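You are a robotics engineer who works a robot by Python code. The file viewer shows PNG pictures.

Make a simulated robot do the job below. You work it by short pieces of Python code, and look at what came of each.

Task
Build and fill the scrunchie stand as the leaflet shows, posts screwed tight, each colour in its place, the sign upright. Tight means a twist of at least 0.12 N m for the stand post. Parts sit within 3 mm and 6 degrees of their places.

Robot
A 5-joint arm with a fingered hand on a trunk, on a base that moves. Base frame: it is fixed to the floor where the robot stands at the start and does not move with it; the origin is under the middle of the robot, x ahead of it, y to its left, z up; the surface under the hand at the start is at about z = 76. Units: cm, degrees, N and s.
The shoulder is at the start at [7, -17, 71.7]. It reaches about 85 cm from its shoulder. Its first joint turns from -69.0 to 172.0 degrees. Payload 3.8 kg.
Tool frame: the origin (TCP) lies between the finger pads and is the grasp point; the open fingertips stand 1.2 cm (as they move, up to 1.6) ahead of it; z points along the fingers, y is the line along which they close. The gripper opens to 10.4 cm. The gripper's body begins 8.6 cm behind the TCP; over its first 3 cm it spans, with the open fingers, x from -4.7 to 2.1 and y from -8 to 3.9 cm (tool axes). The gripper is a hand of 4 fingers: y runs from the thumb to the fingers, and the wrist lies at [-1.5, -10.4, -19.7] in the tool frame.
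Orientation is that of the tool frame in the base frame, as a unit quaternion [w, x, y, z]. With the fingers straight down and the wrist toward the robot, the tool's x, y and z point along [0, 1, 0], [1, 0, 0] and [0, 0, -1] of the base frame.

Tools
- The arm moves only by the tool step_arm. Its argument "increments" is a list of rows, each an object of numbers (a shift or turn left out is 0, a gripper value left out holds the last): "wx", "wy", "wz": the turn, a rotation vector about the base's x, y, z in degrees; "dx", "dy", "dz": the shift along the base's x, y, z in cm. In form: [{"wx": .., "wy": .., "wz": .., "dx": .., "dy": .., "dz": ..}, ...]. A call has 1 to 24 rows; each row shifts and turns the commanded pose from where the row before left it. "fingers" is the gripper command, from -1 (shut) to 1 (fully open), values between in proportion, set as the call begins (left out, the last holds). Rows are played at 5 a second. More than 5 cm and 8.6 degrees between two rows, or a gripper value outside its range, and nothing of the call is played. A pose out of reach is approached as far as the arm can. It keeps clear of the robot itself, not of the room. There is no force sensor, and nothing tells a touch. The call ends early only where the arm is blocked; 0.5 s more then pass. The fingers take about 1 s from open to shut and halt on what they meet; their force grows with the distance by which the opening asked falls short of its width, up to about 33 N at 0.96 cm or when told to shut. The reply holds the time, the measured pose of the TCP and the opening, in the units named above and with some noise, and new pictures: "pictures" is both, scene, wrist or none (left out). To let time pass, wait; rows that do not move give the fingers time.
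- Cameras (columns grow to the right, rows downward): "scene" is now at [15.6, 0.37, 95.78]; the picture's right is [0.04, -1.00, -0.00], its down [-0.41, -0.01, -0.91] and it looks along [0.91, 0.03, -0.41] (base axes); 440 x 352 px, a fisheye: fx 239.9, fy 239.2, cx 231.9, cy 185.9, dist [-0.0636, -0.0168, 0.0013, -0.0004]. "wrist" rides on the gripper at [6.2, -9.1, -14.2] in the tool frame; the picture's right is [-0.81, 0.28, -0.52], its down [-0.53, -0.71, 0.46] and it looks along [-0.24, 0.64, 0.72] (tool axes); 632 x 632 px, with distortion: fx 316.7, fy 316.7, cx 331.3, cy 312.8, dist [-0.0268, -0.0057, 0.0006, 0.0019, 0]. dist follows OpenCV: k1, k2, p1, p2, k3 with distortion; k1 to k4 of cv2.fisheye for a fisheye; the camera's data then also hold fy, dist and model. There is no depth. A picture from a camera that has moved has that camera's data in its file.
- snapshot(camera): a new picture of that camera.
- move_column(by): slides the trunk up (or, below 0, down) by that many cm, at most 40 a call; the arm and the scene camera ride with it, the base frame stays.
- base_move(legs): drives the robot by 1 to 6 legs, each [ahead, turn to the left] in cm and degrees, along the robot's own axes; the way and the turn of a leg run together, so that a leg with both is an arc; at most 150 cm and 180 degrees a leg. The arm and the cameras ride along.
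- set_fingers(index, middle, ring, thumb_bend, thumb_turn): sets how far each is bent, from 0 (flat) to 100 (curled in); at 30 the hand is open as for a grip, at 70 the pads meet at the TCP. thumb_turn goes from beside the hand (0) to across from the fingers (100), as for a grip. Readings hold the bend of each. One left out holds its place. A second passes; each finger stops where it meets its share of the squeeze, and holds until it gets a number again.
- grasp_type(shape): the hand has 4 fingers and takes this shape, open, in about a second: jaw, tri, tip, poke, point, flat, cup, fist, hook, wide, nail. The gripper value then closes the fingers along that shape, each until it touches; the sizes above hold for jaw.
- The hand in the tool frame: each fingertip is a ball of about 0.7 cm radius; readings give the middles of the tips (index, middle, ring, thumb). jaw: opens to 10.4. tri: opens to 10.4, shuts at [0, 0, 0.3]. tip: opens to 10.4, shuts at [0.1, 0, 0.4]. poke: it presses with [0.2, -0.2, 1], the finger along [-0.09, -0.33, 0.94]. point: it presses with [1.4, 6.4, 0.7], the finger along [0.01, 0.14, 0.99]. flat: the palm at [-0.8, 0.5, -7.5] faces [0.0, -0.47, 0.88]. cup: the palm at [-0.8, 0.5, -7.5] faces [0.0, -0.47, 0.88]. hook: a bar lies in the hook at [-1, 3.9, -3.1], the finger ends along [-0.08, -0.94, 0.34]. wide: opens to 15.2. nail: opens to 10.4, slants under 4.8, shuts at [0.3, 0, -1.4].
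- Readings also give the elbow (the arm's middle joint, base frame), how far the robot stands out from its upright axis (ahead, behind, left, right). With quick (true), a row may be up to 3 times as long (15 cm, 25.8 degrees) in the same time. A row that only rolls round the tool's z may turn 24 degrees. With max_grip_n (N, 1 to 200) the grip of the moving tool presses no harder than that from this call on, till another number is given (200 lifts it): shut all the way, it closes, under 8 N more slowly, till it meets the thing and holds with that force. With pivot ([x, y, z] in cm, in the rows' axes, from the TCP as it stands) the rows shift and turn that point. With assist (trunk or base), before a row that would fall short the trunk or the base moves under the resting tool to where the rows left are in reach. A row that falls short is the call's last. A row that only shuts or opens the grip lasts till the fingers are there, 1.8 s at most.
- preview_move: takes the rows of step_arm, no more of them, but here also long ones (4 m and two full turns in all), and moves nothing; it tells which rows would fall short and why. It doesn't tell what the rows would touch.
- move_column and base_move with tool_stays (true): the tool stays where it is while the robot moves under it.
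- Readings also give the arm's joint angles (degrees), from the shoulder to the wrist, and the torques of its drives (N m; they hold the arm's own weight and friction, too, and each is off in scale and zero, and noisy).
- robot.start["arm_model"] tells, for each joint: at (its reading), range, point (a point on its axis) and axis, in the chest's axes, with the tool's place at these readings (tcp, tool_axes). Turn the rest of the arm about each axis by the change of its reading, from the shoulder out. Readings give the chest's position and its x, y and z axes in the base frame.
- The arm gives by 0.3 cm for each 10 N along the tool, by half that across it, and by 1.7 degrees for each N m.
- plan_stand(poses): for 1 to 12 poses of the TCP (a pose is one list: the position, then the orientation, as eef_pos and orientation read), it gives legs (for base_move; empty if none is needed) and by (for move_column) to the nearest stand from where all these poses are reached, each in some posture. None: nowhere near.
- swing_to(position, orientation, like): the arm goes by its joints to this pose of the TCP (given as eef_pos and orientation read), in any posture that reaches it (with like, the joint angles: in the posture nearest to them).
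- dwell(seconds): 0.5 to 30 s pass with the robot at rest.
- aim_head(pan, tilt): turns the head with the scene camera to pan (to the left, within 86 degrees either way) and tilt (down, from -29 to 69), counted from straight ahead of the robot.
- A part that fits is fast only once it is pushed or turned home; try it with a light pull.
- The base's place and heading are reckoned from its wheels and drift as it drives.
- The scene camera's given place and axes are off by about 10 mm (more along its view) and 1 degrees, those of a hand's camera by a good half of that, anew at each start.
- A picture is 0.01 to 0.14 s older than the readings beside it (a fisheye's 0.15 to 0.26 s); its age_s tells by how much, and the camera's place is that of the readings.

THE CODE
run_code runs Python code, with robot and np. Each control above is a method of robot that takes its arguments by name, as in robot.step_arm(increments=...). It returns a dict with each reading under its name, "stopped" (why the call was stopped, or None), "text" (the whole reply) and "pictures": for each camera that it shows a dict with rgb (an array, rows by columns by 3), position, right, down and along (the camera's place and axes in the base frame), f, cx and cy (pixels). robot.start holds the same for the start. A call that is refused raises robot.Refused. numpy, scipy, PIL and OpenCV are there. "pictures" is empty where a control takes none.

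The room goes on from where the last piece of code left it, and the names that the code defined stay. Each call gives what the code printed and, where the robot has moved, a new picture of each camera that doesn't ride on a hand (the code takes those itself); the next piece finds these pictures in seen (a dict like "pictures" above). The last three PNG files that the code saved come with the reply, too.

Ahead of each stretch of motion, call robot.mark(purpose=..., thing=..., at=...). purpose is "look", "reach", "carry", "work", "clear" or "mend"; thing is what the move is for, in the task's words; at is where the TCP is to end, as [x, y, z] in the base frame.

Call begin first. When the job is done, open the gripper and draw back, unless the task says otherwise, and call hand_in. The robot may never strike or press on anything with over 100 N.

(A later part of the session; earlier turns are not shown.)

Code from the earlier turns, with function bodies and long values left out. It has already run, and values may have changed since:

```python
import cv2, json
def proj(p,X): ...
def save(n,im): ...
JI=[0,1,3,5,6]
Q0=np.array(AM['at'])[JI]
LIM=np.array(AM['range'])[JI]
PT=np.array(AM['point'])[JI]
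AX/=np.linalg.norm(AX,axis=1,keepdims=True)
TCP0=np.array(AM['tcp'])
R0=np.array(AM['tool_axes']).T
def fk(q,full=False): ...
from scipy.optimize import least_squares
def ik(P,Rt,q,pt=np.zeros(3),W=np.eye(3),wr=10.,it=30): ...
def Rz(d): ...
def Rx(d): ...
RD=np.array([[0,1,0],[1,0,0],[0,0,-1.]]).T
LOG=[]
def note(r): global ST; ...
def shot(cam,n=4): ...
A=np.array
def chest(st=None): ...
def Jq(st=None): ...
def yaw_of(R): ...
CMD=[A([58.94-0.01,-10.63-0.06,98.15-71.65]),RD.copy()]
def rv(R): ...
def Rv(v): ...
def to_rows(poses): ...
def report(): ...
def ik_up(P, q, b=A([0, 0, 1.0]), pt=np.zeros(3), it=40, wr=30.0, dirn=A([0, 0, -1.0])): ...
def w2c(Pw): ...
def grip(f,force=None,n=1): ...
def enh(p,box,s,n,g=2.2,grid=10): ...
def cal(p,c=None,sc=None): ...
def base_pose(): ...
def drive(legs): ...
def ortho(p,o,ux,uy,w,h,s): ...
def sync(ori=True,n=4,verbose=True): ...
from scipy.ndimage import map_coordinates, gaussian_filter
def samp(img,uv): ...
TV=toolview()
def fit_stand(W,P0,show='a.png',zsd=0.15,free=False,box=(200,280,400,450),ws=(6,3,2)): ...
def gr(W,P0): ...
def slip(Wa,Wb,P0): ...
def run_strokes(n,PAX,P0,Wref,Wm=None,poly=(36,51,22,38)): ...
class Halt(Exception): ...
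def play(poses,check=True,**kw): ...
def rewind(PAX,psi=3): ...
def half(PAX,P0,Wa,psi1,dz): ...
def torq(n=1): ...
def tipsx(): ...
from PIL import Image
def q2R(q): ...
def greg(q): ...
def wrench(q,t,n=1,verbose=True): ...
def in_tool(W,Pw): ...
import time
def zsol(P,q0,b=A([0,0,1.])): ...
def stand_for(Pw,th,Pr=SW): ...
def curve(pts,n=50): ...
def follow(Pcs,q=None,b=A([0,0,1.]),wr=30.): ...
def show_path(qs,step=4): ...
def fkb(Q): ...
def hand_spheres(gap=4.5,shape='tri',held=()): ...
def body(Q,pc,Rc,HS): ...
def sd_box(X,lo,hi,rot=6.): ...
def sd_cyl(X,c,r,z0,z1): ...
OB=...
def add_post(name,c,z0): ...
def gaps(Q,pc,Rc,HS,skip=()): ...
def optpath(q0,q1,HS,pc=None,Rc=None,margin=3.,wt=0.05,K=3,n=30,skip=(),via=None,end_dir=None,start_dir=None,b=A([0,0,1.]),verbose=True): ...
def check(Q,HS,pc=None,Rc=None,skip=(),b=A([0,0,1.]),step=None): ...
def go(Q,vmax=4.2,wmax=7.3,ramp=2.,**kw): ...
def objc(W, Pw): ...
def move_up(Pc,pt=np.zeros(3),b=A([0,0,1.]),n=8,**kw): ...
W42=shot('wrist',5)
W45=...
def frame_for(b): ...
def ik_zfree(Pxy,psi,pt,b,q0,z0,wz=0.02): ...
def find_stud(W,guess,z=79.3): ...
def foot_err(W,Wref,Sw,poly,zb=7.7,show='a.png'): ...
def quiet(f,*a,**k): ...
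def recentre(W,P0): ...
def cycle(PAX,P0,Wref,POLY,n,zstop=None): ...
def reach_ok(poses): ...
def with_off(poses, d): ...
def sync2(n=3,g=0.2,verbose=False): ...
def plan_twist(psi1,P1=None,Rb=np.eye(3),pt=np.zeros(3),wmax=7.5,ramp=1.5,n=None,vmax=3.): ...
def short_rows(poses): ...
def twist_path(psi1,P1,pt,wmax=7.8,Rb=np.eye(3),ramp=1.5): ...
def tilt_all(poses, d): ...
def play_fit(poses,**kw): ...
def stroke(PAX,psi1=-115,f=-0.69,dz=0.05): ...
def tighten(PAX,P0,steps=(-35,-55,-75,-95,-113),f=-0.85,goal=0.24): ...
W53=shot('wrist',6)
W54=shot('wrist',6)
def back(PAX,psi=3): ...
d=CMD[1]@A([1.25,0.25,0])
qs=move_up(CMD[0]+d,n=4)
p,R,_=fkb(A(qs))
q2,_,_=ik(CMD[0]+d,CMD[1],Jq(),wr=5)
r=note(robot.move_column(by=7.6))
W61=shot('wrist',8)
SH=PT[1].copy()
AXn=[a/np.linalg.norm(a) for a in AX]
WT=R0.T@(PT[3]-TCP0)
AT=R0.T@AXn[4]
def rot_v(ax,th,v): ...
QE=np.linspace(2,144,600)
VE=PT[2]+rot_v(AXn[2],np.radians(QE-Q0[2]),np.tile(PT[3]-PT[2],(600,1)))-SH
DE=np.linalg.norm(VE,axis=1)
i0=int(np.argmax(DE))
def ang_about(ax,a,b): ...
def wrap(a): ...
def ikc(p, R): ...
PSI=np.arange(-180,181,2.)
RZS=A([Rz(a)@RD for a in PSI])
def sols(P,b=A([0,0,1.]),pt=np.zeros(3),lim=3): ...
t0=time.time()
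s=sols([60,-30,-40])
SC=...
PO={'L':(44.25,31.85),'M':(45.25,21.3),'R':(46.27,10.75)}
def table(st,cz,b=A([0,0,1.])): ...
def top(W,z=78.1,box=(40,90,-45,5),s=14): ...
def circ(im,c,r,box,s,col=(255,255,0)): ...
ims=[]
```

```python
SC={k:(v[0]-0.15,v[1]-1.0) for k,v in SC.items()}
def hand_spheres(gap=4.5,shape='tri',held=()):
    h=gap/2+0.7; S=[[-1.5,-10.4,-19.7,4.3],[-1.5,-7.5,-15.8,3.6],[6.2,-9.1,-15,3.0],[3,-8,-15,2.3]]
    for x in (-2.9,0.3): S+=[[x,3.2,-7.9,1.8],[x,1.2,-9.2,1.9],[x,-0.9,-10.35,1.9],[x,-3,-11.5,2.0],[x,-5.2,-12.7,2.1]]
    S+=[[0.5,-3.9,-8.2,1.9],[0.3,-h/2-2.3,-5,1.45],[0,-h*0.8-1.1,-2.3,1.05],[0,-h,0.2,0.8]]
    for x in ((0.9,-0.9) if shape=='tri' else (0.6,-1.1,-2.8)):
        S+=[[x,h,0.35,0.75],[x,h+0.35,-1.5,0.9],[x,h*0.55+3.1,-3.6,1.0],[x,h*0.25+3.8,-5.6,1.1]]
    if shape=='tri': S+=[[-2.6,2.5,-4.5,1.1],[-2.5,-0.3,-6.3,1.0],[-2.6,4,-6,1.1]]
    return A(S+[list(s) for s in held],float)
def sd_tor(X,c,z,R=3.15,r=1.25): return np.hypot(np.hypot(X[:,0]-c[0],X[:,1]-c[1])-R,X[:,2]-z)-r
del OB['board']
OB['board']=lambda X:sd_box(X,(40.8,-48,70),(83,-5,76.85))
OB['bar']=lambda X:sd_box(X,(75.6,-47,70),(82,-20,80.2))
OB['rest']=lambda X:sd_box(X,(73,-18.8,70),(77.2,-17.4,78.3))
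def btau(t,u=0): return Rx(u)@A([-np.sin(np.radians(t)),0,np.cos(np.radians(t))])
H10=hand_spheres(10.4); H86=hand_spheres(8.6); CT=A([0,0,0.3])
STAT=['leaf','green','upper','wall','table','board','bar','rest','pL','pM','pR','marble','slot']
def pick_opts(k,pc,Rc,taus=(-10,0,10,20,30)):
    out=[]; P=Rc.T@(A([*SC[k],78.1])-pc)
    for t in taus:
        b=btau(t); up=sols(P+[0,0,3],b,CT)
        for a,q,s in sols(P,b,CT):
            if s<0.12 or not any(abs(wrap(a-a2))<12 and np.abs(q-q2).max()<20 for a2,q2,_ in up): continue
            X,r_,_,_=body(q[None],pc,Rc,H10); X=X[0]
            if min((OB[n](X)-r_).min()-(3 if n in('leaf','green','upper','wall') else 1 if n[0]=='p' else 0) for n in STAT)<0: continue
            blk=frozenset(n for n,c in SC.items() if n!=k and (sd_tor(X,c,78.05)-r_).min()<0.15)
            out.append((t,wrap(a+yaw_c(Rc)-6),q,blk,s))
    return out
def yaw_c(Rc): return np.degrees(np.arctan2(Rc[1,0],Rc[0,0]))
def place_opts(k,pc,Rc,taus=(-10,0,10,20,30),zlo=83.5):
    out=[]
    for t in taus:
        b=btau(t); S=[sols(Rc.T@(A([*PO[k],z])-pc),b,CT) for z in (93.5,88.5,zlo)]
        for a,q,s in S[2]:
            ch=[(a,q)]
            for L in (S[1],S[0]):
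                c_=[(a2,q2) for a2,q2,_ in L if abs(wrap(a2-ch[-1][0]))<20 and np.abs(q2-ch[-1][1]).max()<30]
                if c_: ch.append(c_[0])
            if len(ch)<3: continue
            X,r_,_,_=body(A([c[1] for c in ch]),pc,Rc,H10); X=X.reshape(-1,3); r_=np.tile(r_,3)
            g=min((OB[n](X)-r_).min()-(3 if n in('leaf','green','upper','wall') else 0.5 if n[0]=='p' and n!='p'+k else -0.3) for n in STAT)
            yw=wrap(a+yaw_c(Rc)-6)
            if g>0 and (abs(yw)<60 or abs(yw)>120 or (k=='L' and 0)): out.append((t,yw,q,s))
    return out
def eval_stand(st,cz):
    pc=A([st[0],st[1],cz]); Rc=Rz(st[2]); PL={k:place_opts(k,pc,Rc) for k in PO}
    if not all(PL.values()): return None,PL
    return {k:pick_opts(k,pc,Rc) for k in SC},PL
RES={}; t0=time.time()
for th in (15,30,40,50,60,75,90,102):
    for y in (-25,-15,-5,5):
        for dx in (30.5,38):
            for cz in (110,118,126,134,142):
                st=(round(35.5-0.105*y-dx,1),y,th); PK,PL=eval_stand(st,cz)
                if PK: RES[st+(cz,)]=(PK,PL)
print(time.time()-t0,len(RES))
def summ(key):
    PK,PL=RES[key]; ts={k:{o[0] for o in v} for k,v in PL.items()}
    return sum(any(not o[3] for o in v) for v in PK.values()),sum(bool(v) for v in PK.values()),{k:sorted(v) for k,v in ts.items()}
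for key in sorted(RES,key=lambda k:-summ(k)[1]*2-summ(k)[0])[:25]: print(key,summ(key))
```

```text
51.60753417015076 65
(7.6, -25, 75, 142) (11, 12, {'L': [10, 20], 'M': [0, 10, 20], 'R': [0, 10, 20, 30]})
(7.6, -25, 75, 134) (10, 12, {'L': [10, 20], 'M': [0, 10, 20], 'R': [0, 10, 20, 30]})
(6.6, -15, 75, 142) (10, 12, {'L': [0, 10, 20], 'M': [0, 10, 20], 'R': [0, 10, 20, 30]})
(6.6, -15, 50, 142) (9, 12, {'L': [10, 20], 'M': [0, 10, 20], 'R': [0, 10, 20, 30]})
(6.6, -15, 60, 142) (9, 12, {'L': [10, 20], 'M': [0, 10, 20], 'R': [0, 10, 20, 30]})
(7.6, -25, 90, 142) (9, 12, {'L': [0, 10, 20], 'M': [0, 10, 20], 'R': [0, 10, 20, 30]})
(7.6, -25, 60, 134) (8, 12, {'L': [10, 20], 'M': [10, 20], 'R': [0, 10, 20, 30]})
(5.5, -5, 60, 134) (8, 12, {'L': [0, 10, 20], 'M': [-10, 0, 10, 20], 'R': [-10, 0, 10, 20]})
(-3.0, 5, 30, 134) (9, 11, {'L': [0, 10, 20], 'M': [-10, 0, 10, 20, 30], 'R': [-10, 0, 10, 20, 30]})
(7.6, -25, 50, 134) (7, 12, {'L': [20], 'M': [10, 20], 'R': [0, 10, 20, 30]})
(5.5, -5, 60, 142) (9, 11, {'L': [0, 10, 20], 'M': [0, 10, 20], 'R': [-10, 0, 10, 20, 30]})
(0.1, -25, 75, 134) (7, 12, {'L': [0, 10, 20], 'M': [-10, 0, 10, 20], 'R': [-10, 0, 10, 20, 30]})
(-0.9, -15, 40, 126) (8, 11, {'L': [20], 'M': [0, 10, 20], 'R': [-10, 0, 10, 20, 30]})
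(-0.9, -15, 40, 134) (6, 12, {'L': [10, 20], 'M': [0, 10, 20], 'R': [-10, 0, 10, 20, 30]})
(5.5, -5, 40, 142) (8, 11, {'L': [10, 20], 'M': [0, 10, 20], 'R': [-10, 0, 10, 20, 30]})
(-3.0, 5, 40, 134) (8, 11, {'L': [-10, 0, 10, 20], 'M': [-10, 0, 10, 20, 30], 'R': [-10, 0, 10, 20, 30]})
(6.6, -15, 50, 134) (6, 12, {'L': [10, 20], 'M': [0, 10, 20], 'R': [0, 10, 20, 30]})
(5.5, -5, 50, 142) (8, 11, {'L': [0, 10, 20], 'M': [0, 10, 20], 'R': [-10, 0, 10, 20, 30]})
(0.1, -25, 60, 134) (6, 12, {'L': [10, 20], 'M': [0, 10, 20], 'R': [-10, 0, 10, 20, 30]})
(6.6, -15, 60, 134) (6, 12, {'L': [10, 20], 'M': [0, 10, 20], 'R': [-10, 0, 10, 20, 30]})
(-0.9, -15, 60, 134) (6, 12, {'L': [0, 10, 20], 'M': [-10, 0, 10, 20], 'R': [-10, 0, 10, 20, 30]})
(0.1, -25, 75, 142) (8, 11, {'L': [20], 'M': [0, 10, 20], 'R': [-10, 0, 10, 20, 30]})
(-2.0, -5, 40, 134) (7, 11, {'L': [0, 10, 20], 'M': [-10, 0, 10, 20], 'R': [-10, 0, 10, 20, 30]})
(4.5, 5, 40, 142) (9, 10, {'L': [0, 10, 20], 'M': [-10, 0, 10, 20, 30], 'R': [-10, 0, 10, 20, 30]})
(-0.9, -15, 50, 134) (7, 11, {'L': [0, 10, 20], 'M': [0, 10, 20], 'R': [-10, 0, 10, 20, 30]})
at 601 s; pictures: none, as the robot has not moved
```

```python
import itertools
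SEQ=[[('L','B'),('M','G'),('R','P')],[('L','W'),('M','Y'),('R','R')],[('L','R'),('M','B'),('R','W')],[('L','Y'),('M','P'),('R','G')]]
TAUS=(-5,0,5,10,15,20,25,30)
def assign(PK,PL):
    best=None
    for bits in itertools.product((0,1),repeat=6):
        first=dict(zip('BGPWYR',bits)); used=set(); plan=[]; cost=0; left=set(SC)
        for li,layer in enumerate(SEQ):
            items=[(p,c+str(1+(first[c] if c not in used else 1-first[c]))) for p,c in layer]; used|={c for p,c in layer}; bl=None
            for perm in itertools.permutations(items):
                lf=set(left); pl=[]; cs=0
                for p,k in perm:
                    lf.discard(k); opts=[(abs(o[0]-(20 if li==0 else 10))*0.05+np.abs(o[2]-v[2]).max()*0.02+0.3/o[4]+0.15/max(v[3],0.05),o,v) for o in PK[k] if not(o[3]&lf) for v in PL[p] if v[0]==o[0]]
                    if not opts: cs+=50; pl.append((p,k,None,None)); continue
                    c_,o,v=min(opts,key=lambda x:x[0]); cs+=c_; pl.append((p,k,o,v))
                if bl is None or cs<bl[0]: bl=(cs,pl)
            cost+=bl[0]; plan+=bl[1]; left-={k for p,k in items}
        if best is None or cost<best[0]: best=(cost,plan)
    return best
t0=time.time(); R2={}
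for th in (65,72,79,86):
    for cz in (134,138,142):
        pc=A([9.95,-26,cz]); Rc=Rz(th); PL={k:place_opts(k,pc,Rc,TAUS) for k in PO}; PK={k:pick_opts(k,pc,Rc,TAUS) for k in SC}
        R2[th,cz]=(assign(PK,PL),PK,PL); print(th,cz,round(R2[th,cz][0][0],1),{k:sorted({o[0] for o in v}) for k,v in PL.items()})
print(time.time()-t0)
```

```text
65 134 128.1 {'L': [10, 15, 20, 25], 'M': [5, 10, 15, 20, 25], 'R': [0, 5, 10, 15, 20, 25, 30]}
65 138 75.7 {'L': [10, 15, 20, 25], 'M': [5, 10, 15, 20, 25], 'R': [0, 5, 10, 15, 20, 25, 30]}
65 142 77.7 {'L': [25], 'M': [5, 10, 15, 20, 25], 'R': [0, 5, 10, 15, 20, 25, 30]}
72 134 124.7 {'L': [5, 10, 15, 20, 25], 'M': [5, 10, 15, 20, 25], 'R': [0, 5, 10, 15, 20, 25, 30]}
72 138 27.3 {'L': [5, 10, 15, 20, 25], 'M': [5, 10, 15, 20, 25], 'R': [0, 5, 10, 15, 20, 25, 30]}
72 142 25.0 {'L': [5, 10, 15, 20, 25], 'M': [5, 10, 15, 20, 25], 'R': [0, 5, 10, 15, 20, 25, 30]}
79 134 83.0 {'L': [5, 10, 15, 20, 25], 'M': [0, 5, 10, 15, 20, 25], 'R': [-5, 0, 5, 10, 15, 20, 25, 30]}
79 138 28.6 {'L': [5, 10, 15, 20, 25], 'M': [0, 5, 10, 15, 20, 25], 'R': [-5, 0, 5, 10, 15, 20, 25, 30]}
79 142 24.1 {'L': [5, 10, 15, 20, 25], 'M': [0, 5, 10, 15, 20, 25], 'R': [0, 5, 10, 15, 20, 25, 30]}
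86 134 81.3 {'L': [0, 5, 10, 15, 20, 25], 'M': [-5, 0, 5, 10, 15, 20, 25], 'R': [-5, 0, 5, 10, 15, 20, 25, 30]}
86 138 30.7 {'L': [0, 5, 10, 15, 20, 25], 'M': [0, 5, 10, 15, 20, 25], 'R': [-5, 0, 5, 10, 15, 20, 25, 30]}
86 142 25.9 {'L': [5, 10, 15, 20, 25], 'M': [0, 5, 10, 15, 20, 25], 'R': [0, 5, 10, 15, 20, 25, 30]}
8.376165390014648
at 601 s; pictures: none, as the robot has not moved
```

```python
for key in ((79,142),(86,142)):
    (c_,plan),PK,PL=R2[key]; print(key)
    for p,k,o,v in plan: print(' ',p,k,'tau',o[0],'pick yaw',round(o[1]),o[2].round(0),'s',round(o[4],2),'| place yaw',round(v[1]),v[2].round(0),round(v[3],2))
(c_,plan),PK,PL=R2[79,142]
for k,v in PK.items(): print(k,[(o[0],round(o[1]),''.join(sorted(o[3]))) for o in v])
for k,v in PL.items(): print(k,[(o[0],round(o[1]),round(o[3],2)) for o in v])
```

```text
(79, 142)
  R P1 tau 20 pick yaw 38 [-41.  40.  69.  10.  79.] s 0.59 | place yaw 32 [-13.  18.  93. -40.  58.] 0.8
  L B1 tau 20 pick yaw 19 [-31.  43.  56.   5.  93.] s 0.5 | place yaw 39 [ 25.   7.  48. -32.  41.] 0.88
  M G2 tau 10 pick yaw 24 [-31.  41.  19.  38.  82.] s 1.3 | place yaw 45 [  7.  11.  76. -46.  34.] 0.81
  L W2 tau 15 pick yaw 59 [-55.  33.  52.  43.  54.] s 0.66 | place yaw 44 [ 26.   7.  47. -35.  33.] 0.84
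  M Y2 tau 15 pick yaw 59 [-55.  36.  73.  23.  56.] s 0.61 | place yaw 39 [  6.  11.  76. -44.  42.] 0.84
  R R1 tau 10 pick yaw 32 [-29.  34.  81. -23.  70.] s 0.47 | place yaw 41 [-11.  17.  93. -47.  44.] 0.76
  L R2 tau 10 pick yaw 54 [-48.  42.  62.  23.  63.] s 0.59 | place yaw 50 [ 28.   6.  46. -36.  25.] 0.81
  M B2 tau 10 pick yaw 52 [-46.  39.  39.  44.  61.] s 0.74 | place yaw 45 [  7.  11.  76. -46.  34.] 0.81
  R W1 tau 10 pick yaw 46 [-35.  26.  92. -21.  52.] s 0.59 | place yaw 41 [-11.  17.  93. -47.  44.] 0.76
  L Y1 tau 10 pick yaw 32 [-37.  45.  47.  18.  81.] s 0.51 | place yaw 50 [ 28.   6.  46. -36.  25.] 0.81
  M P2 tau 10 pick yaw 56 [-48.  34.  87.  -2.  53.] s 0.55 | place yaw 45 [  7.  11.  76. -46.  34.] 0.81
  R G1 tau 10 pick yaw 8 [-17.  37.  67. -31.  86.] s 0.3 | place yaw 41 [-11.  17.  93. -47.  44.] 0.76
(86, 142)
  L B1 tau 20 pick yaw 30 [-33.  43.  44.  22.  91.] s 0.67 | place yaw 37 [ 19.  13.  56. -35.  50.] 0.86
  M G2 tau 15 pick yaw -51 [-49.  41.  61. -36. 162.] s 0.6 | place yaw 38 [  0.  18.  80. -45.  53.] 0.78
  R P1 tau 20 pick yaw 49 [-44.  41.  61.  23.  77.] s 0.66 | place yaw 34 [-20.  26.  94. -38.  69.] 0.7
  M Y2 tau 20 pick yaw 62 [-55.  33.  62.  35.  60.] s 0.66 | place yaw 34 [ -1.  18.  80. -41.  60.] 0.81
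  L W2 tau 15 pick yaw 64 [-54.  30.  42.  52.  51.] s 0.69 | place yaw 41 [ 20.  13.  55. -38.  43.] 0.82
  R R1 tau 10 pick yaw 43 [-36.  39.  78. -11.  73.] s 0.43 | place yaw 42 [-17.  24.  95. -46.  56.] 0.66
  L R2 tau 10 pick yaw 64 [-50.  40.  52.  35.  59.] s 0.65 | place yaw 47 [ 22.  13.  54. -40.  36.] 0.79
  M B2 tau 10 pick yaw 55 [-42.  35.  20.  57.  60.] s 1.22 | place yaw 43 [  1.  18.  80. -47.  46.] 0.76
  R W1 tau 10 pick yaw 56 [-41.  31.  90. -13.  56.] s 0.55 | place yaw 42 [-17.  24.  95. -46.  56.] 0.66
  L Y1 tau 10 pick yaw 40 [-36.  42.  31.  34.  78.] s 0.83 | place yaw 47 [ 22.  13.  54. -40.  36.] 0.79
  M P2 tau 10 pick yaw 67 [-52.  36.  83.   8.  52.] s 0.56 | place yaw 43 [  1.  18.  80. -47.  46.] 0.76
  R G1 tau 15 pick yaw 18 [-27.  42.  62. -12.  95.] s 0.29 | place yaw 37 [-18.  25.  95. -42.  63.] 0.68
G1 [(-5, 23, 'R1'), (0, 15, 'R1'), (5, 10, 'R1'), (10, 8, 'R1'), (15, 8, 'R1'), (20, 9, 'R1'), (25, 10, 'R1'), (30, 11, 'R1')]
B1 [(-5, 33, ''), (0, 24, ''), (5, 21, 'P1'), (10, 20, 'P1'), (15, 20, 'P1'), (20, 19, 'P1'), (25, 18, 'P1'), (30, 17, 'P1')]
Y1 [(-5, -9, 'R2'), (-5, 52, ''), (0, -16, 'R2'), (0, 44, ''), (5, -25, ''), (5, 37, ''), (10, -37, ''), (10, 32, ''), (15, -49, ''), (15, 27, ''), (20, -62, 'G2'), (20, 23, ''), (25, -76, 'B1G2'), (25, 19, 'R2'), (30, 15, 'R2')]
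G2 [(-5, -16, 'B2'), (-5, 50, ''), (0, -23, 'B2'), (0, 41, ''), (5, -32, ''), (5, 32, ''), (10, -41, ''), (10, 24, ''), (15, -51, ''), (20, -62, '')]
R1 [(-5, -68, 'P1'), (-5, 49, ''), (0, -74, 'P1'), (0, 42, ''), (5, -82, 'P1'), (5, 36, ''), (10, -92, 'P1'), (10, 32, ''), (15, 29, 'G1'), (20, 27, 'G1'), (25, 26, 'G1'), (30, 25, 'G1')]
P1 [(-5, -46, ''), (-5, 63, 'R1'), (0, -52, ''), (0, 56, ''), (5, -61, ''), (5, 50, ''), (10, -72, 'R1R2'), (10, 45, ''), (15, -83, 'R1R2'), (15, 41, ''), (20, 38, ''), (25, 35, 'B1'), (30, 33, 'B1')]
R2 [(-5, -34, ''), (-5, 76, 'B2P1'), (0, -41, ''), (0, 68, 'P1'), (5, -50, ''), (5, 61, 'P1'), (10, -60, 'B2'), (10, 54, ''), (15, -71, 'B2P1'), (15, 49, ''), (20, 44, ''), (25, 39, ''), (30, 35, 'Y1')]
B2 [(-5, -34, ''), (-5, 76, 'R2'), (0, -41, ''), (0, 68, 'R2'), (5, -49, ''), (5, 60, ''), (10, -58, ''), (10, 52, ''), (15, 45, ''), (20, 38, '')]
W1 [(-5, 65, ''), (0, 58, ''), (5, 52, ''), (10, 46, ''), (15, 42, ''), (20, 39, ''), (25, 36, ''), (30, 34, 'R1')]
P2 [(-5, -66, 'Y2'), (-5, 75, 'W1Y2'), (0, -74, 'W1Y2'), (0, 68, 'W1'), (5, -82, 'W1Y2'), (5, 61, ''), (10, -91, 'W1Y2'), (10, 56, ''), (15, 51, ''), (20, 47, ''), (25, 44, ''), (30, 41, '')]
Y2 [(-5, -57, ''), (-5, 85, 'P2W2'), (0, -64, 'W2'), (0, 78, 'P2W2'), (5, -72, 'P2W2'), (5, 71, 'P2'), (10, -81, 'P2W2'), (10, 65, 'P2'), (15, 59, ''), (20, 54, ''), (25, 49, ''), (25, -107, 'P2W2'), (30, 45, ''), (30, -115, 'W2')]
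W2 [(-5, -52, ''), (0, -60, ''), (5, -68, ''), (15, 59, ''), (20, 52, ''), (25, -101, 'Y2'), (25, 46, ''), (30, 40, 'B2'), (30, -109, 'Y2')]
L [(5, 57, np.float64(0.79)), (10, 50, np.float64(0.81)), (15, 44, np.float64(0.84)), (20, 39, np.float64(0.88)), (25, 34, np.float64(0.92))]
M [(0, 58, np.float64(0.79)), (5, 51, np.float64(0.8)), (10, 45, np.float64(0.81)), (15, 39, np.float64(0.84)), (20, 34, np.float64(0.87)), (25, 31, np.float64(0.91))]
R [(0, 54, np.float64(0.74)), (5, 47, np.float64(0.74)), (10, 41, np.float64(0.76)), (15, 36, np.float64(0.78)), (20, 32, np.float64(0.8)), (25, 29, np.float64(0.83)), (30, 26, np.float64(0.85))]
at 601 s; pictures: none, as the robot has not moved
```

```python
robot.mark(purpose="reach", thing="purple scrunchie", at=[59,-16.7,78.4])
r=drive([(0,79-base_pose()[2])])
r=note(robot.aim_head(pan=-58,tilt=60)); sync2(g=0.3,verbose=True)
W62=shot('wrist',6); S62=shot('scene',6); save('w.png',W62['rgb']); save('s.png',cv2.resize(S62['rgb'],None,fx=2.5,fy=2.5,interpolation=cv2.INTER_CUBIC))
```

```text
t 602.6 stopped None pos [57.21, -4.98, 94.07] q [0.001, 0.541, 0.841, 0.002] gap 4.61 bend [52.0, 52.0, 95.0, 53.0, 100.0] 
  J [-34.5  47.  115.4 -67.8  87.1] T [ 0.57  7.69  5.37 -0.09  0.17] robot [9.94, -26.07, 79.5] chest [9.92, -25.82, 144.55] [0.1834, 0.983, -0.0005]
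base [  9.92 -25.82  79.43]
sync2 dp [ 0.04 -0.15  0.18] dR [-0.4  0.  -0.1]
at 604 s; pictures: scene, w.png, s.png
```

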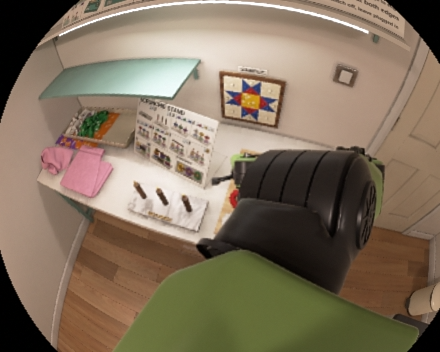

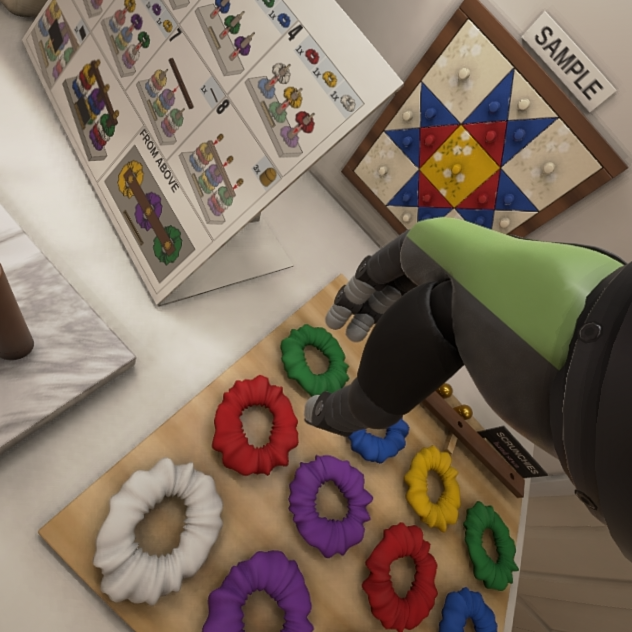

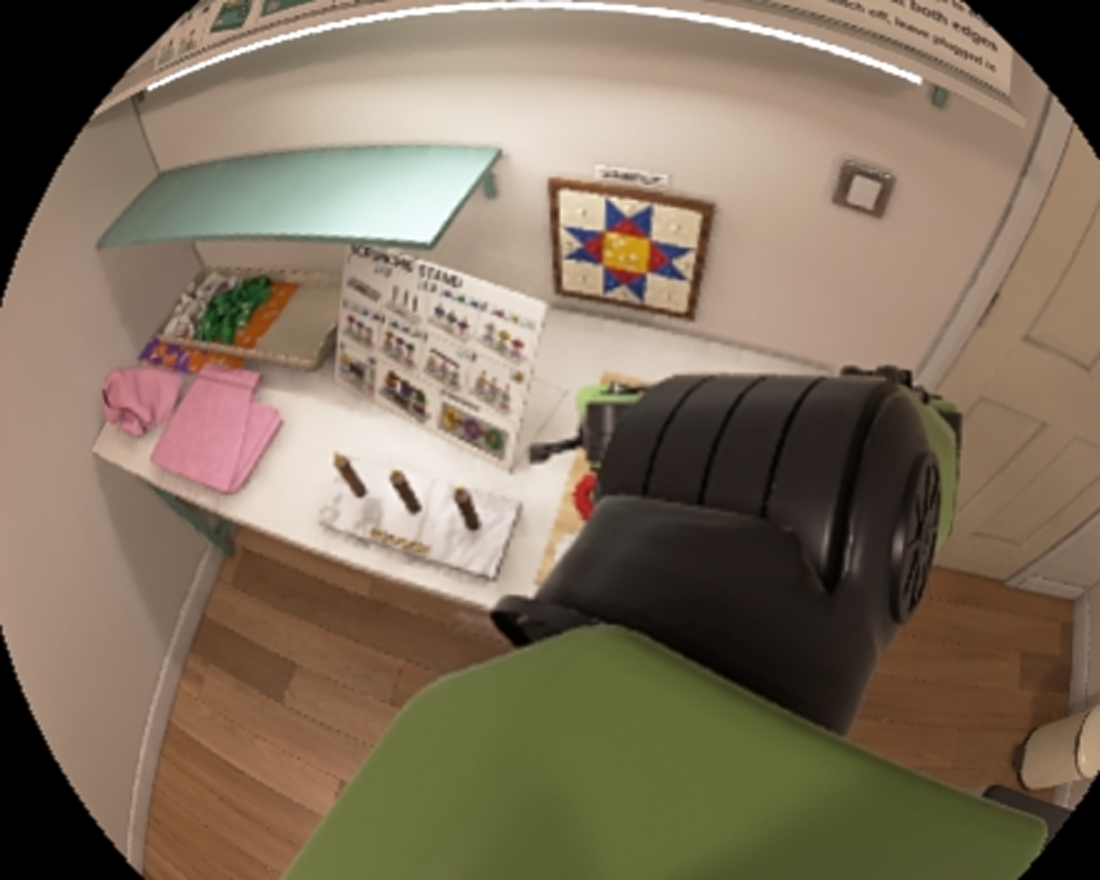

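```python
def tor_pts(cam,c,nrm,R,ro,ri,n=60):
    nrm=A(nrm,float); e1=np.cross(nrm,[0.13,0.99,0.02]); e1/=np.linalg.norm(e1); e2=np.cross(nrm,e1); a=np.linspace(0,2*np.pi,n,endpoint=False)[:,None]
    rad=np.cos(a)*e1+np.sin(a)*e2; tg=-np.sin(a)*e1+np.cos(a)*e2; C=c+R*rad; v=C-cam['position']; v/=np.linalg.norm(v,axis=1,keepdims=True)
    m=np.cross(tg,v); m/=np.linalg.norm(m,axis=1,keepdims=True); m*=np.sign((m*rad).sum(1))[:,None]
    uc=proj(cam,C); uo=proj(cam,C+ro*m); ui=proj(cam,C-ri*m); U=np.vstack([uo,ui]); N=U-np.vstack([uc,uc]); L=np.linalg.norm(N,axis=1,keepdims=True)+1e-9
    return U,N/L,L[:,0],uc
def hand_px(W):
    m=np.zeros((632,632),np.uint8); cv2.fillPoly(m,[A([[398,210],[632,235],[632,600],[540,480],[465,400],[400,440],[365,400],[375,330],[385,280]])],1)
    for i,t in enumerate(W['st']['fingertips']):
        u=proj(TV,t)[0]; d=np.linalg.norm(A(t)-TV['position']); w=int(2*316*0.95/d)
        if i==3: cv2.line(m,(int(u[0]+3),int(u[1])),(395,400),1,w+8)
        elif i<2 or W['st']['shape']!='tri': cv2.line(m,(int(u[0]),int(u[1])),(405+15*i,250+15*i),1,w+4)
    return m
def chroma(W): g=gaussian_filter(W['rgbf'],(0.7,0.7,0))+4; return g/g.sum(2,keepdims=True)
def fit_ring(W,c0,cam=None,nrm=(0,0,1),free=False,show=None,tilt=False,zsd=0.02,R=3.12,ro=1.25,ri=1.25,ref=None):
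    cam=cam or cal(W); ch=chroma(W); hm=hand_px(W); n0=A(nrm,float); t1=np.cross(n0,[0,1,0.]); t1/=np.linalg.norm(t1); t2=np.cross(n0,t1); c0=A(c0,float)
    x=np.r_[0,0,0,ro,ri,0,0.]
    def geo(x): n=n0+x[5]*t1+x[6]*t2; return c0+x[0]*t1+x[1]*t2+x[2]*n0,n/np.linalg.norm(n),R,x[3],x[4]
    def vis(U):
        ok=(U>3).all(1)&(U<628).all(1); Ui=np.clip(U.round().astype(int),0,631); return ok&(hm[Ui[:,1],Ui[:,0]]==0)
    for it,w in enumerate((1.0,0.8,0.5,0.4)):
        U,N,L,uc=tor_pts(cam,*geo(x))
        if vis(uc).sum()<8: return None
        rf=np.median(samp(ch,uc[vis(uc)]),0) if ref is None else ref
        s=np.linspace(-w,w,41); Pp=U[:,None]+(s[None,:]*L[:,None])[...,None]*N[:,None]; d=np.linalg.norm(samp(ch,np.clip(Pp,0,630))-rf,axis=2)
        thr=np.clip(0.5*np.percentile(d[:,-1],60),0.012,0.12); ins=np.clip((thr-d)/(0.4*thr),-1,1); sc=2*np.cumsum(ins,1)-ins.sum(1,keepdims=True); i=sc.argmax(1)
        ok=vis(U)&vis(Pp[:,0])&vis(Pp[:,-1])&(i>1)&(i<39)&(sc.max(1)>26); E=Pp[np.arange(len(i)),i]+0.5*(s[1]-s[0])*L[:,None]*N
        def res(y):
            U2,N2,L2,_=tor_pts(cam,*geo(y)); e=(((E-U2)*N2).sum(1)/L2*1.25)[ok]/0.2
            return np.r_[e,y[2]/zsd,(y[3]-ro)/(0.3 if free else 0.03),(y[4]-ri)/(0.3 if free else 0.03),y[5:]/(0.1 if tilt else 0.001),y[:2]/3]
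        so=least_squares(res,x,loss='soft_l1'); x=so.x
    c,n,_,a,b_=geo(x); print('ring',c.round(2),'n',n.round(2),'ro,ri',round(a,2),round(b_,2),'pts',ok.sum(),'rms',(np.sqrt(np.mean(so.fun[:ok.sum()]**2))*0.2).round(2))
    if show is not None:
        U,N,L,uc=tor_pts(cam,*geo(x)); s_=show.shape[0]/632
        for u,o,e in zip(U,ok,E): cv2.circle(show,(int((u[0]+.5)*s_),int((u[1]+.5)*s_)),2 if o else 1,(0,255,255) if o else (255,0,255),-1)
    return c,n
def big(W,s=2): return cv2.resize((255*(W['rgbf']/255)**0.8).astype(np.uint8),None,fx=s,fy=s,interpolation=cv2.INTER_CUBIC)
im=big(W62); FIT={}
for k,c_ in SC.items():
    print(k,end=' '); f=fit_ring(W62,[*c_,78.0],free=True,show=im)
    if f: FIT[k]=f[0]
    else: print()
save('a.png',im[600:,150:1100])
fit_ring(W54,[*SC['G1'],78.0],free=True); fit_ring(W42,[*SC['G1'],78.0],free=True); fit_ring(W45,[*SC['G1'],78.0],free=True)
```

```text
G1 ring [68.01 -4.76 78.  ] n [0. 0. 1.] ro,ri 1.12 1.21 pts 98 rms 0.16
B1 ring [ 69.36 -15.05  78.  ] n [-0.  0.  1.] ro,ri 1.4 0.96 pts 41 rms 0.15
Y1 ring [ 70.05 -25.9   78.  ] n [-0. -0.  1.] ro,ri 1.2 1.32 pts 117 rms 0.18
G2 ring [ 71.24 -36.46  78.  ] n [0. 0. 1.] ro,ri 1.06 1.2 pts 112 rms 0.24
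R1 ring [57.64 -5.94 78.  ] n [ 0. -0.  1.] ro,ri 1.22 1.24 pts 116 rms 0.19
P1 ring [ 58.74 -16.39  78.  ] n [0. 0. 1.] ro,ri 1.19 1.31 pts 119 rms 0.19
R2 ring [ 59.72 -26.96  78.  ] n [-0. -0.  1.] ro,ri 1.19 1.29 pts 105 rms 0.2
B2 ring [ 61.05 -37.33  78.  ] n [ 0. -0.  1.] ro,ri 1.01 1.26 pts 45 rms 0.11
W1 ring [47.11 -6.92 78.  ] n [ 0. -0.  1.] ro,ri 1.31 1.35 pts 118 rms 0.18
P2 ring [ 48.47 -17.28  78.  ] n [0. 0. 1.] ro,ri 1.1 1.48 pts 67 rms 0.16
Y2 
W2 
ring [68.1  -5.22 78.  ] n [-0. -0.  1.] ro,ri 1.26 1.29 pts 115 rms 0.19
ring [67.86 -4.99 78.  ] n [-0. -0.  1.] ro,ri 1.32 1.3 pts 95 rms 0.18
ring [68.03 -5.02 78.  ] n [-0. -0.  1.] ro,ri 1.31 1.29 pts 112 rms 0.19
at 604 s; pictures: a.png
```

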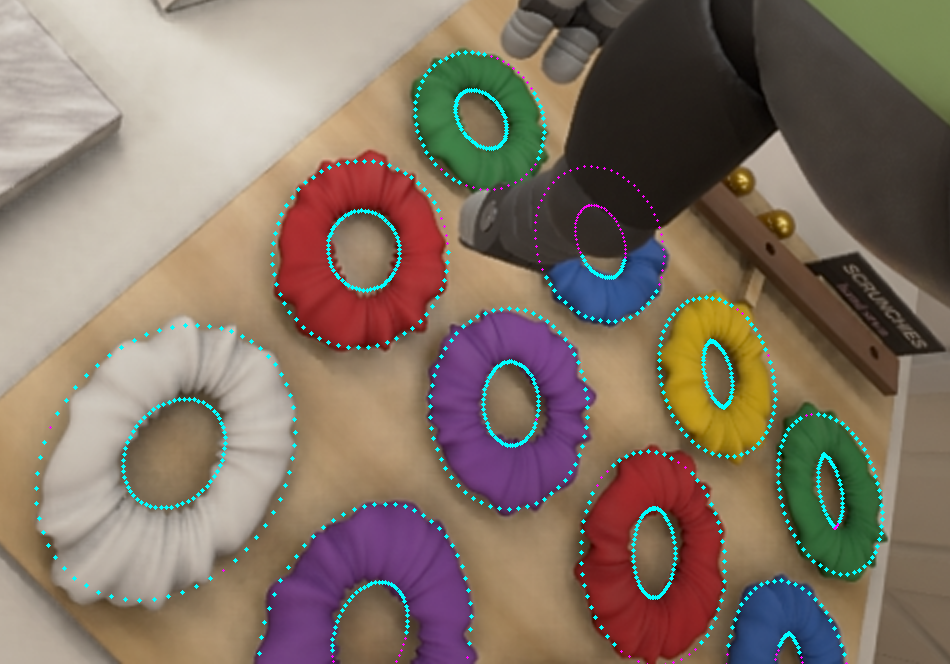

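```python
for k in FIT:
    if k not in('B1','B2','P2'): SC[k]=tuple(FIT[k][:2])
SC['B1']=(69.05,-15.3); SC['P2']=(48.35,-17.4); SC['B2']=(60.85,-37.3); SC['Y2']=(49.45,-27.9); SC['W2']=(50.6,-38.3)
seen_g={}
for s in LOG:
    if s['shape']=='tri' or s['finger_gap']>9: seen_g.setdefault((s['shape'],round(s['finger_gap'])),[]).append(A(s['fingertips'])[[0,1,3]].ravel())
for k in sorted(seen_g): print(k,len(seen_g[k]),np.mean(seen_g[k],0).round(2))
pc,Rc=chest()
for cz in (141.5,):
    pcc=A([pc[0],pc[1],cz])
    for k in PO:
        for t in (10,15,20,25,30):
            row=[]
            for z in (79.6,80.5,81.5,82.5,83.5):
                S=[s for s in sols(Rc.T@(A([*PO[k],z])-pcc),btau(t),CT) if s[1][0]>-35 and s[1][4]<90]
                if not S: row.append('-'); continue
                X,r_,_,_=body(S[0][1][None],pcc,Rc,H10); g={n:(OB[n](X[0])-r_).min() for n in ('pL','pM','pR','slot','marble','leaf')}; n=min(g,key=g.get); row.append('%s %.1f'%(n,g[n]))
            print(k,t,row)
for cz in (140,142,144.5):
    pcc=A([pc[0],pc[1],cz]); PL={k:place_opts(k,pcc,Rc,TAUS) for k in PO}; PK={k:pick_opts(k,pcc,Rc,TAUS) for k in SC}; a=assign(PK,PL); R2[79.4,cz]=(a,PK,PL); print(cz,a[0],[(p,k,o and o[0]) for p,k,o,v in a[1]])
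```

```text
('jaw', 10) 6 [ 0.59  5.7   0.3  -1.1   5.87  0.43  0.03 -5.86  0.15]
('tri', 0) 2 [ 0.94  0.64  0.42 -0.89  0.1   0.28  0.11 -0.34  0.15]
('tri', 1) 20 [ 0.93  1.41  0.4  -0.92  1.12  0.25  0.01 -1.35  0.17]
('tri', 2) 120 [ 0.89  1.53  0.38 -0.89  1.48  0.33 -0.   -1.66  0.25]
('tri', 4) 54 [ 0.86  2.68  0.4  -0.88  2.7   0.39 -0.01 -2.8   0.3 ]
('tri', 5) 17 [ 0.87  3.11  0.37 -0.87  3.15  0.4   0.01 -3.21  0.3 ]
('tri', 6) 3 [ 0.87  3.58  0.41 -0.9   3.62  0.37 -0.02 -3.7   0.32]
('tri', 10) 2 [ 0.82  5.78  0.34 -0.93  5.89  0.42  0.1  -5.89  0.18]
L 10 ['pL -1.1', 'pL -0.5', 'pL -0.5', 'pL -0.2', 'pL 0.6']
L 15 ['pL -0.6', 'pL -0.1', 'pL 0.2', 'pL 0.4', 'pL 0.9']
L 20 ['pM -0.7', 'pM -0.4', 'pM 0.2', 'pL 1.0', 'pL 1.3']
L 25 ['pM -1.5', 'pM -1.5', 'pM -0.8', 'pM 0.1', 'pM 1.1']
L 30 ['pM -2.2', 'pM -2.2', 'pM -1.7', 'pM -0.7', 'pM 0.3']
M 10 ['pM -1.1', 'pM -0.5', 'pM -0.5', 'pM -0.2', 'pM 0.6']
M 15 ['pM -0.6', 'pM -0.1', 'pM 0.2', 'pM 0.4', 'pM 0.9']
M 20 ['pR -0.8', 'pR -0.5', 'pR 0.2', 'pM 1.0', 'pM 1.3']
M 25 ['pR -1.5', 'pR -1.5', 'pR -0.8', 'pR 0.1', 'pR 1.1']
M 30 ['pR -2.1', 'pR -2.1', 'pR -1.7', 'pR -0.7', 'pR 0.2']
R 10 ['pR -1.1', 'pR -0.5', 'pR -0.5', 'pR -0.2', 'pR 0.6']
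R 15 ['pR -0.6', 'pR -0.1', 'pR 0.2', 'pR 0.4', 'pR 0.9']
R 20 ['pR 0.1', 'pR 0.3', 'pR 0.9', 'pR 1.0', 'pR 1.3']
R 25 ['marble 0.2', 'pR 0.9', 'pR 1.3', 'pR 1.6', 'pR 1.9']
R 30 ['marble 0.2', 'marble 1.1', 'pR 1.8', 'pR 2.2', 'pR 2.5']
140 25.659255004827802 [('L', 'B1', 20), ('M', 'G2', 10), ('R', 'P2', 20), ('L', 'W2', 25), ('M', 'Y2', 20), ('R', 'R1', 10), ('L', 'R2', 10), ('M', 'B2', 10), ('R', 'W1', 10), ('L', 'Y1', 10), ('M', 'P1', 10), ('R', 'G1', 20)]
142 24.369461299463246 [('M', 'G2', 5), ('R', 'P1', 20), ('L', 'B1', 20), ('L', 'W2', 15), ('M', 'Y2', 15), ('R', 'R1', 10), ('L', 'R2', 10), ('R', 'W1', 10), ('M', 'B2', 10), ('L', 'Y1', 10), ('M', 'P2', 10), ('R', 'G1', 10)]
144.5 23.088501676357858 [('M', 'G2', 20), ('R', 'P1', 20), ('L', 'B1', 20), ('L', 'W2', 10), ('R', 'R1', 10), ('M', 'Y2', 10), ('L', 'R2', 10), ('M', 'B2', 10), ('R', 'W1', 10), ('L', 'Y1', 10), ('M', 'P2', 10), ('R', 'G1', 10)]
at 604 s; pictures: none, as the robot has not moved
```

```python
(c_,PLAN),PK,PL=R2[79.4,144.5]
for p,k,o,v in PLAN: print(' ',p,k,'tau',o[0],'pick yaw',round(o[1]),o[2].round(0),'s',round(o[4],2),'| place yaw',round(v[1]),v[2].round(0),round(v[3],2))
for k in ('G1','G2','B1','B2','P1','P2'): print(k,[(o[0],round(o[1]),''.join(sorted(o[3])),round(o[2][2])) for o in PK[k]])
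_chest=chest if '_chest' not in globals() else _chest
FROZEN=None
def chest(st=None):
    return FROZEN if FROZEN is not None else _chest(st)
for s in LOG[-6:]: print(s['t'],s['chest position'],s['chest axes'][0],s['robot x, y, heading'])
```

```text
M G2 tau 20 pick yaw -66 [-35.  38.  55. -43. 161.] s 0.5 | place yaw 35 [  5.  11.  70. -35.  48.] 0.86
  R P1 tau 20 pick yaw 34 [-36.  36.  63.  11.  77.] s 0.61 | place yaw 33 [-12.  17.  86. -35.  57.] 0.8
  L B1 tau 20 pick yaw 15 [-25.  39.  48.   7.  91.] s 0.54 | place yaw 39 [ 28.   7.  37. -24.  41.] 0.87
  L W2 tau 10 pick yaw 60 [-51.  31.  49.  40.  47.] s 0.65 | place yaw 50 [ 32.   6.  33. -28.  25.] 0.8
  R R1 tau 10 pick yaw 32 [-25.  31.  74. -18.  66.] s 0.51 | place yaw 42 [-10.  16.  87. -42.  43.] 0.75
  M Y2 tau 10 pick yaw 60 [-51.  32.  70.  19.  49.] s 0.6 | place yaw 45 [  8.  11.  69. -41.  34.] 0.8
  L R2 tau 10 pick yaw 49 [-43.  38.  55.  23.  63.] s 0.59 | place yaw 50 [ 32.   6.  33. -28.  25.] 0.8
  M B2 tau 10 pick yaw 45 [-39.  35.  29.  45.  63.] s 0.81 | place yaw 45 [  8.  11.  69. -41.  34.] 0.8
  R W1 tau 10 pick yaw 46 [-32.  24.  85. -17.  50.] s 0.62 | place yaw 42 [-10.  16.  87. -42.  43.] 0.75
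  L Y1 tau 10 pick yaw 25 [-31.  41.  40.  17.  81.] s 0.48 | place yaw 50 [ 32.   6.  33. -28.  25.] 0.8
  M P2 tau 10 pick yaw 53 [-44.  30.  81.  -1.  51.] s 0.57 | place yaw 45 [  8.  11.  69. -41.  34.] 0.8
  R G1 tau 10 pick yaw 11 [-13.  35.  58. -23.  80.] s 0.37 | place yaw 42 [-10.  16.  87. -42.  43.] 0.75
G1 [(-5, 27, '', 59), (0, 19, 'R1', 59), (5, 14, 'R1', 59), (10, 11, 'R1', 58), (15, 10, 'R1', 56), (20, 9, 'R1', 53), (25, 9, 'R1', 50), (30, 9, 'R1', 44)]
G2 [(-5, -19, 'B2', 54), (0, -25, '', 54), (5, -34, '', 54), (10, -44, '', 55), (15, -55, '', 55), (20, -66, '', 55)]
B1 [(-5, 32, '', 61), (0, 24, '', 60), (5, 20, 'P1', 59), (10, 18, 'P1', 56), (15, 16, 'P1', 52), (20, 15, 'P1', 48), (25, 14, 'P1', 42), (30, 13, 'P1', 34)]
B2 [(-5, -37, '', 75), (-5, 69, 'R2', 39), (0, -44, '', 75), (0, 61, 'R2', 38), (5, -53, '', 75), (5, 53, '', 34), (10, -62, '', 75), (10, 45, '', 29), (15, -71, 'R2', 75), (15, 37, '', 21)]
P1 [(-5, -51, '', 73), (-5, 60, '', 74), (0, -58, '', 73), (0, 52, '', 73), (5, -66, 'R2', 73), (5, 46, '', 72), (10, -76, 'R1R2', 72), (10, 41, '', 69), (15, -87, 'R1R2', 69), (15, 37, '', 67), (20, 34, '', 63), (25, 32, 'B1', 59), (30, 29, 'B1', 53)]
P2 [(-5, -69, 'Y2', 82), (-5, 72, 'W1Y2', 85), (0, -76, 'W1Y2', 82), (0, 65, 'W1', 84), (5, -84, 'W1Y2', 82), (5, 59, '', 83), (10, 53, '', 81), (15, 48, '', 79), (20, 44, '', 76), (25, 41, '', 72), (25, -118, '', 71), (30, 38, '', 68), (30, -125, '', 65)]
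597.6 [9.91, -25.7, 136.9] [-0.2125, 0.9772, -0.0019] [10.13, -26.02, 102.3]
598.3 [10.03, -25.96, 136.97] [-0.2109, 0.9775, -0.0006] [10.13, -26.04, 102.2]
599.4 [9.96, -26.08, 136.9] [-0.2121, 0.9772, 0.0001] [10.13, -26.03, 102.2]
600.9 [10.01, -26.01, 144.58] [-0.2121, 0.9772, -0.0001] [10.13, -26.03, 102.2]
602.6 [9.92, -25.82, 144.55] [0.1834, 0.983, -0.0005] [9.94, -26.07, 79.5]
604.4 [9.83, -26.07, 144.46] [0.1828, 0.9831, 0.0] [9.94, -26.07, 79.6]
at 604 s; pictures: none, as the robot has not moved
```

```python
FROZEN=(A([9.87,-26.05,144.5]),Rz(79.47)); sync2(n=4,g=0.3,verbose=True)
for k in SC: OB['s'+k]=lambda X,k=k:sd_tor(X,SC[k],78.05)
def chain(Pws,bs,q,pt=CT):
    qs=[]; 
    for i,P in enumerate(Pws):
        b=bs if np.ndim(bs)==1 else bs[i]; q,ep,er=ik_up(w2c(P),q,b=b,pt=pt,wr=20); qs.append(q)
        if ep>0.05 or er>0.3: raise Halt('chain %s %.2f %.2f'%(np.round(P,1),ep,er))
    return qs
def vline(xy,z0,z1,step=0.4): return [A([xy[0],xy[1],z]) for z in np.linspace(z0,z1,max(2,int(abs(z1-z0)/step)+1))]
def near_sol(Pw,b,qn,pt=CT):
    S=sols(w2c(Pw),b,pt); q=min(S,key=lambda s:np.abs(s[1]-A(qn)).max())[1]; return chain([Pw],b,q,pt)[0]
def timed2(poses,vl,wmax=7.6,acc=1.3):
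    P=A([p for p,R in poses]); ds=np.linalg.norm(np.diff(P,axis=0),axis=1); da=A([np.degrees(np.linalg.norm(rv(b[1]@a[1].T))) for a,b in zip(poses[:-1],poses[1:])])
    L=np.maximum(np.maximum(ds,da*4.3/wmax),1e-6); vl=A(vl,float); v=np.minimum(4.3,vl*np.r_[L/np.maximum(ds,1e-6),1]); v[0]=v[-1]=0.35
    for i in range(1,len(v)): v[i]=min(v[i],np.sqrt(v[i-1]**2+2*acc*L[i-1]))
    for i in range(len(v)-2,-1,-1): v[i]=min(v[i],np.sqrt(v[i+1]**2+2*acc*L[i]))
    c=np.r_[0,np.cumsum(2*L/(v[:-1]+v[1:]))]; out=[]
    for x in np.linspace(0,c[-1],max(2,int(np.ceil(c[-1]))+1)):
        i=min(np.searchsorted(c,x,side='right')-1,len(c)-2); f=min(1,(x-c[i])/(c[i+1]-c[i])); (p0,Ra),(p1,Rb)=poses[i],poses[i+1]
        out.append((p0+f*(p1-p0),Rv(f*rv(Rb@Ra.T))@Ra))
    return out
def route(segs):
    Q=[];V=[]
    for qs,v in segs: Q+=list(qs[1:] if Q else qs); V+=[v]*(len(qs)-(1 if V else 0))
    p,R,_=fkb(A(Q)); ps=list(zip(p,R)); dp=CMD[0]-p[0]; dr=rv(CMD[1]@R[0].T); s=np.r_[0,np.cumsum(np.linalg.norm(np.diff(p,axis=0),axis=1))]; w=np.clip(1-s/min(12,max(s[-1],1e-3)),0,1)
    return timed2([(a+dp*k,Rv(dr*k)@b) for (a,b),k in zip(ps,w)],V)
def play(poses,check=True,**kw):
    rows=to_rows(poses)
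    if check:
        t=robot.preview_move(increments=rows[:24])['text'].split('\n')[0]
        if 'every row' not in t: raise Halt('PREVIEW: '+t)
    k=int(np.ceil(len(rows)/24))
    if k>1: print('rows',len(rows))
    for ii in np.array_split(np.arange(len(rows)),k):
        r=note(robot.step_arm(increments=[rows[i] for i in ii],**kw))
        CMD[0],CMD[1]=poses[ii[-1]+1][0].copy(),poses[ii[-1]+1][1].copy()
        if r['stopped'] or 'short' in r['text']:
            sync(); raise Halt(r['text'])
    return r
CT=A([0,0,0.25]); ZP=78.15
b=btau(20); qp=near_sol([*SC['P1'],ZP],b,[-36,36,63,11,77]); up=chain(vline(SC['P1'],ZP,ZP+5.5),b,qp)
Qf=optpath(Jq(),up[-1],H10,wt=0.0,margin=2.5,end_dir=[0,0,-1],verbose=False); check(Qf,H10,step=20); check(up,H10,step=4)
ps=route([(Qf,4.3)]); print(len(ps)); r=play(ps,fingers=1,max_grip_n=8); report()
W63=shot('wrist',5); im=big(W63); f=fit_ring(W63,[*SC['P1'],78.0],show=im); save('a.png',im); print(r['fingertips'])
```

```text
sync2 dp [-0.02  0.04 -0.05] dR [-0.3  0.  -0.2]
gaps {'table': 6.1, 'board': 5.7, 'sG1': 5.9, 'sB1': 4.3, 'sR1': 4.9, 'sP1': 3.9, 'sR2': 5.1, 'sP2': 5.2, 'sY2': 6.0} max tilt 20.0 len 16.0
[57.1 -4.9 94.2] 25 0.0 [-34.  47. 115. -68.  87.]
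[57.6 -7.4 91.4] 33 2.0 [-41.  50. 110. -53.  85.]
[58.  -9.9 89. ] 41 5.0 [-45.  52. 103. -37.  84.]
[ 58.4 -12.8  86.9] 47 9.0 [-48.  52.  95. -20.  83.]
[ 58.7 -15.5  85.1] 50 14.0 [-49.  50.  85.  -4.  81.]
[ 58.8 -16.5  83.9] 51 20.0 [-46.  46.  75.  11.  80.]
gaps {'table': 0.6, 'board': 0.2, 'sG1': 3.8, 'sB1': 0.2, 'sY1': 5.9, 'sR1': 2.7, 'sP1': 0.7, 'sR2': 3.0, 'sP2': 1.4, 'sY2': 3.8} max tilt 20.0 len 6.0
[ 58.8 -16.5  78.4] 40 20.0 [-36.  36.  63.  11.  77.]
[ 58.8 -16.5  80.1] 43 20.0 [-39.  39.  68.  10.  78.]
[ 58.8 -16.5  81.8] 46 20.0 [-43.  42.  71.  10.  79.]
[ 58.8 -16.5  83.5] 50 20.0 [-46.  45.  74.  11.  80.]
[ 58.8 -16.5  83.9] 51 20.0 [-46.  46.  75.  11.  80.]
9
meas-cmd [-0.15 -0.07  0.01] [ 0.5 -0.2  0. ] meas-fk [-0.03 -0.06 -0.08] [ 0.1 -0.1 -0. ] yaw 51.3 z axis [-0.274  0.219 -0.937]
ring [ 58.76 -16.49  78.  ] n [0. 0. 1.] ro,ri 1.18 1.3 pts 73 rms 0.17
[[0.81, 5.49, 0.39], [-0.83, 5.92, 0.37], [-2.52, -0.68, -5.49], [0.1, -6.0, 0.21]]
at 606 s; pictures: scene, a.png
```

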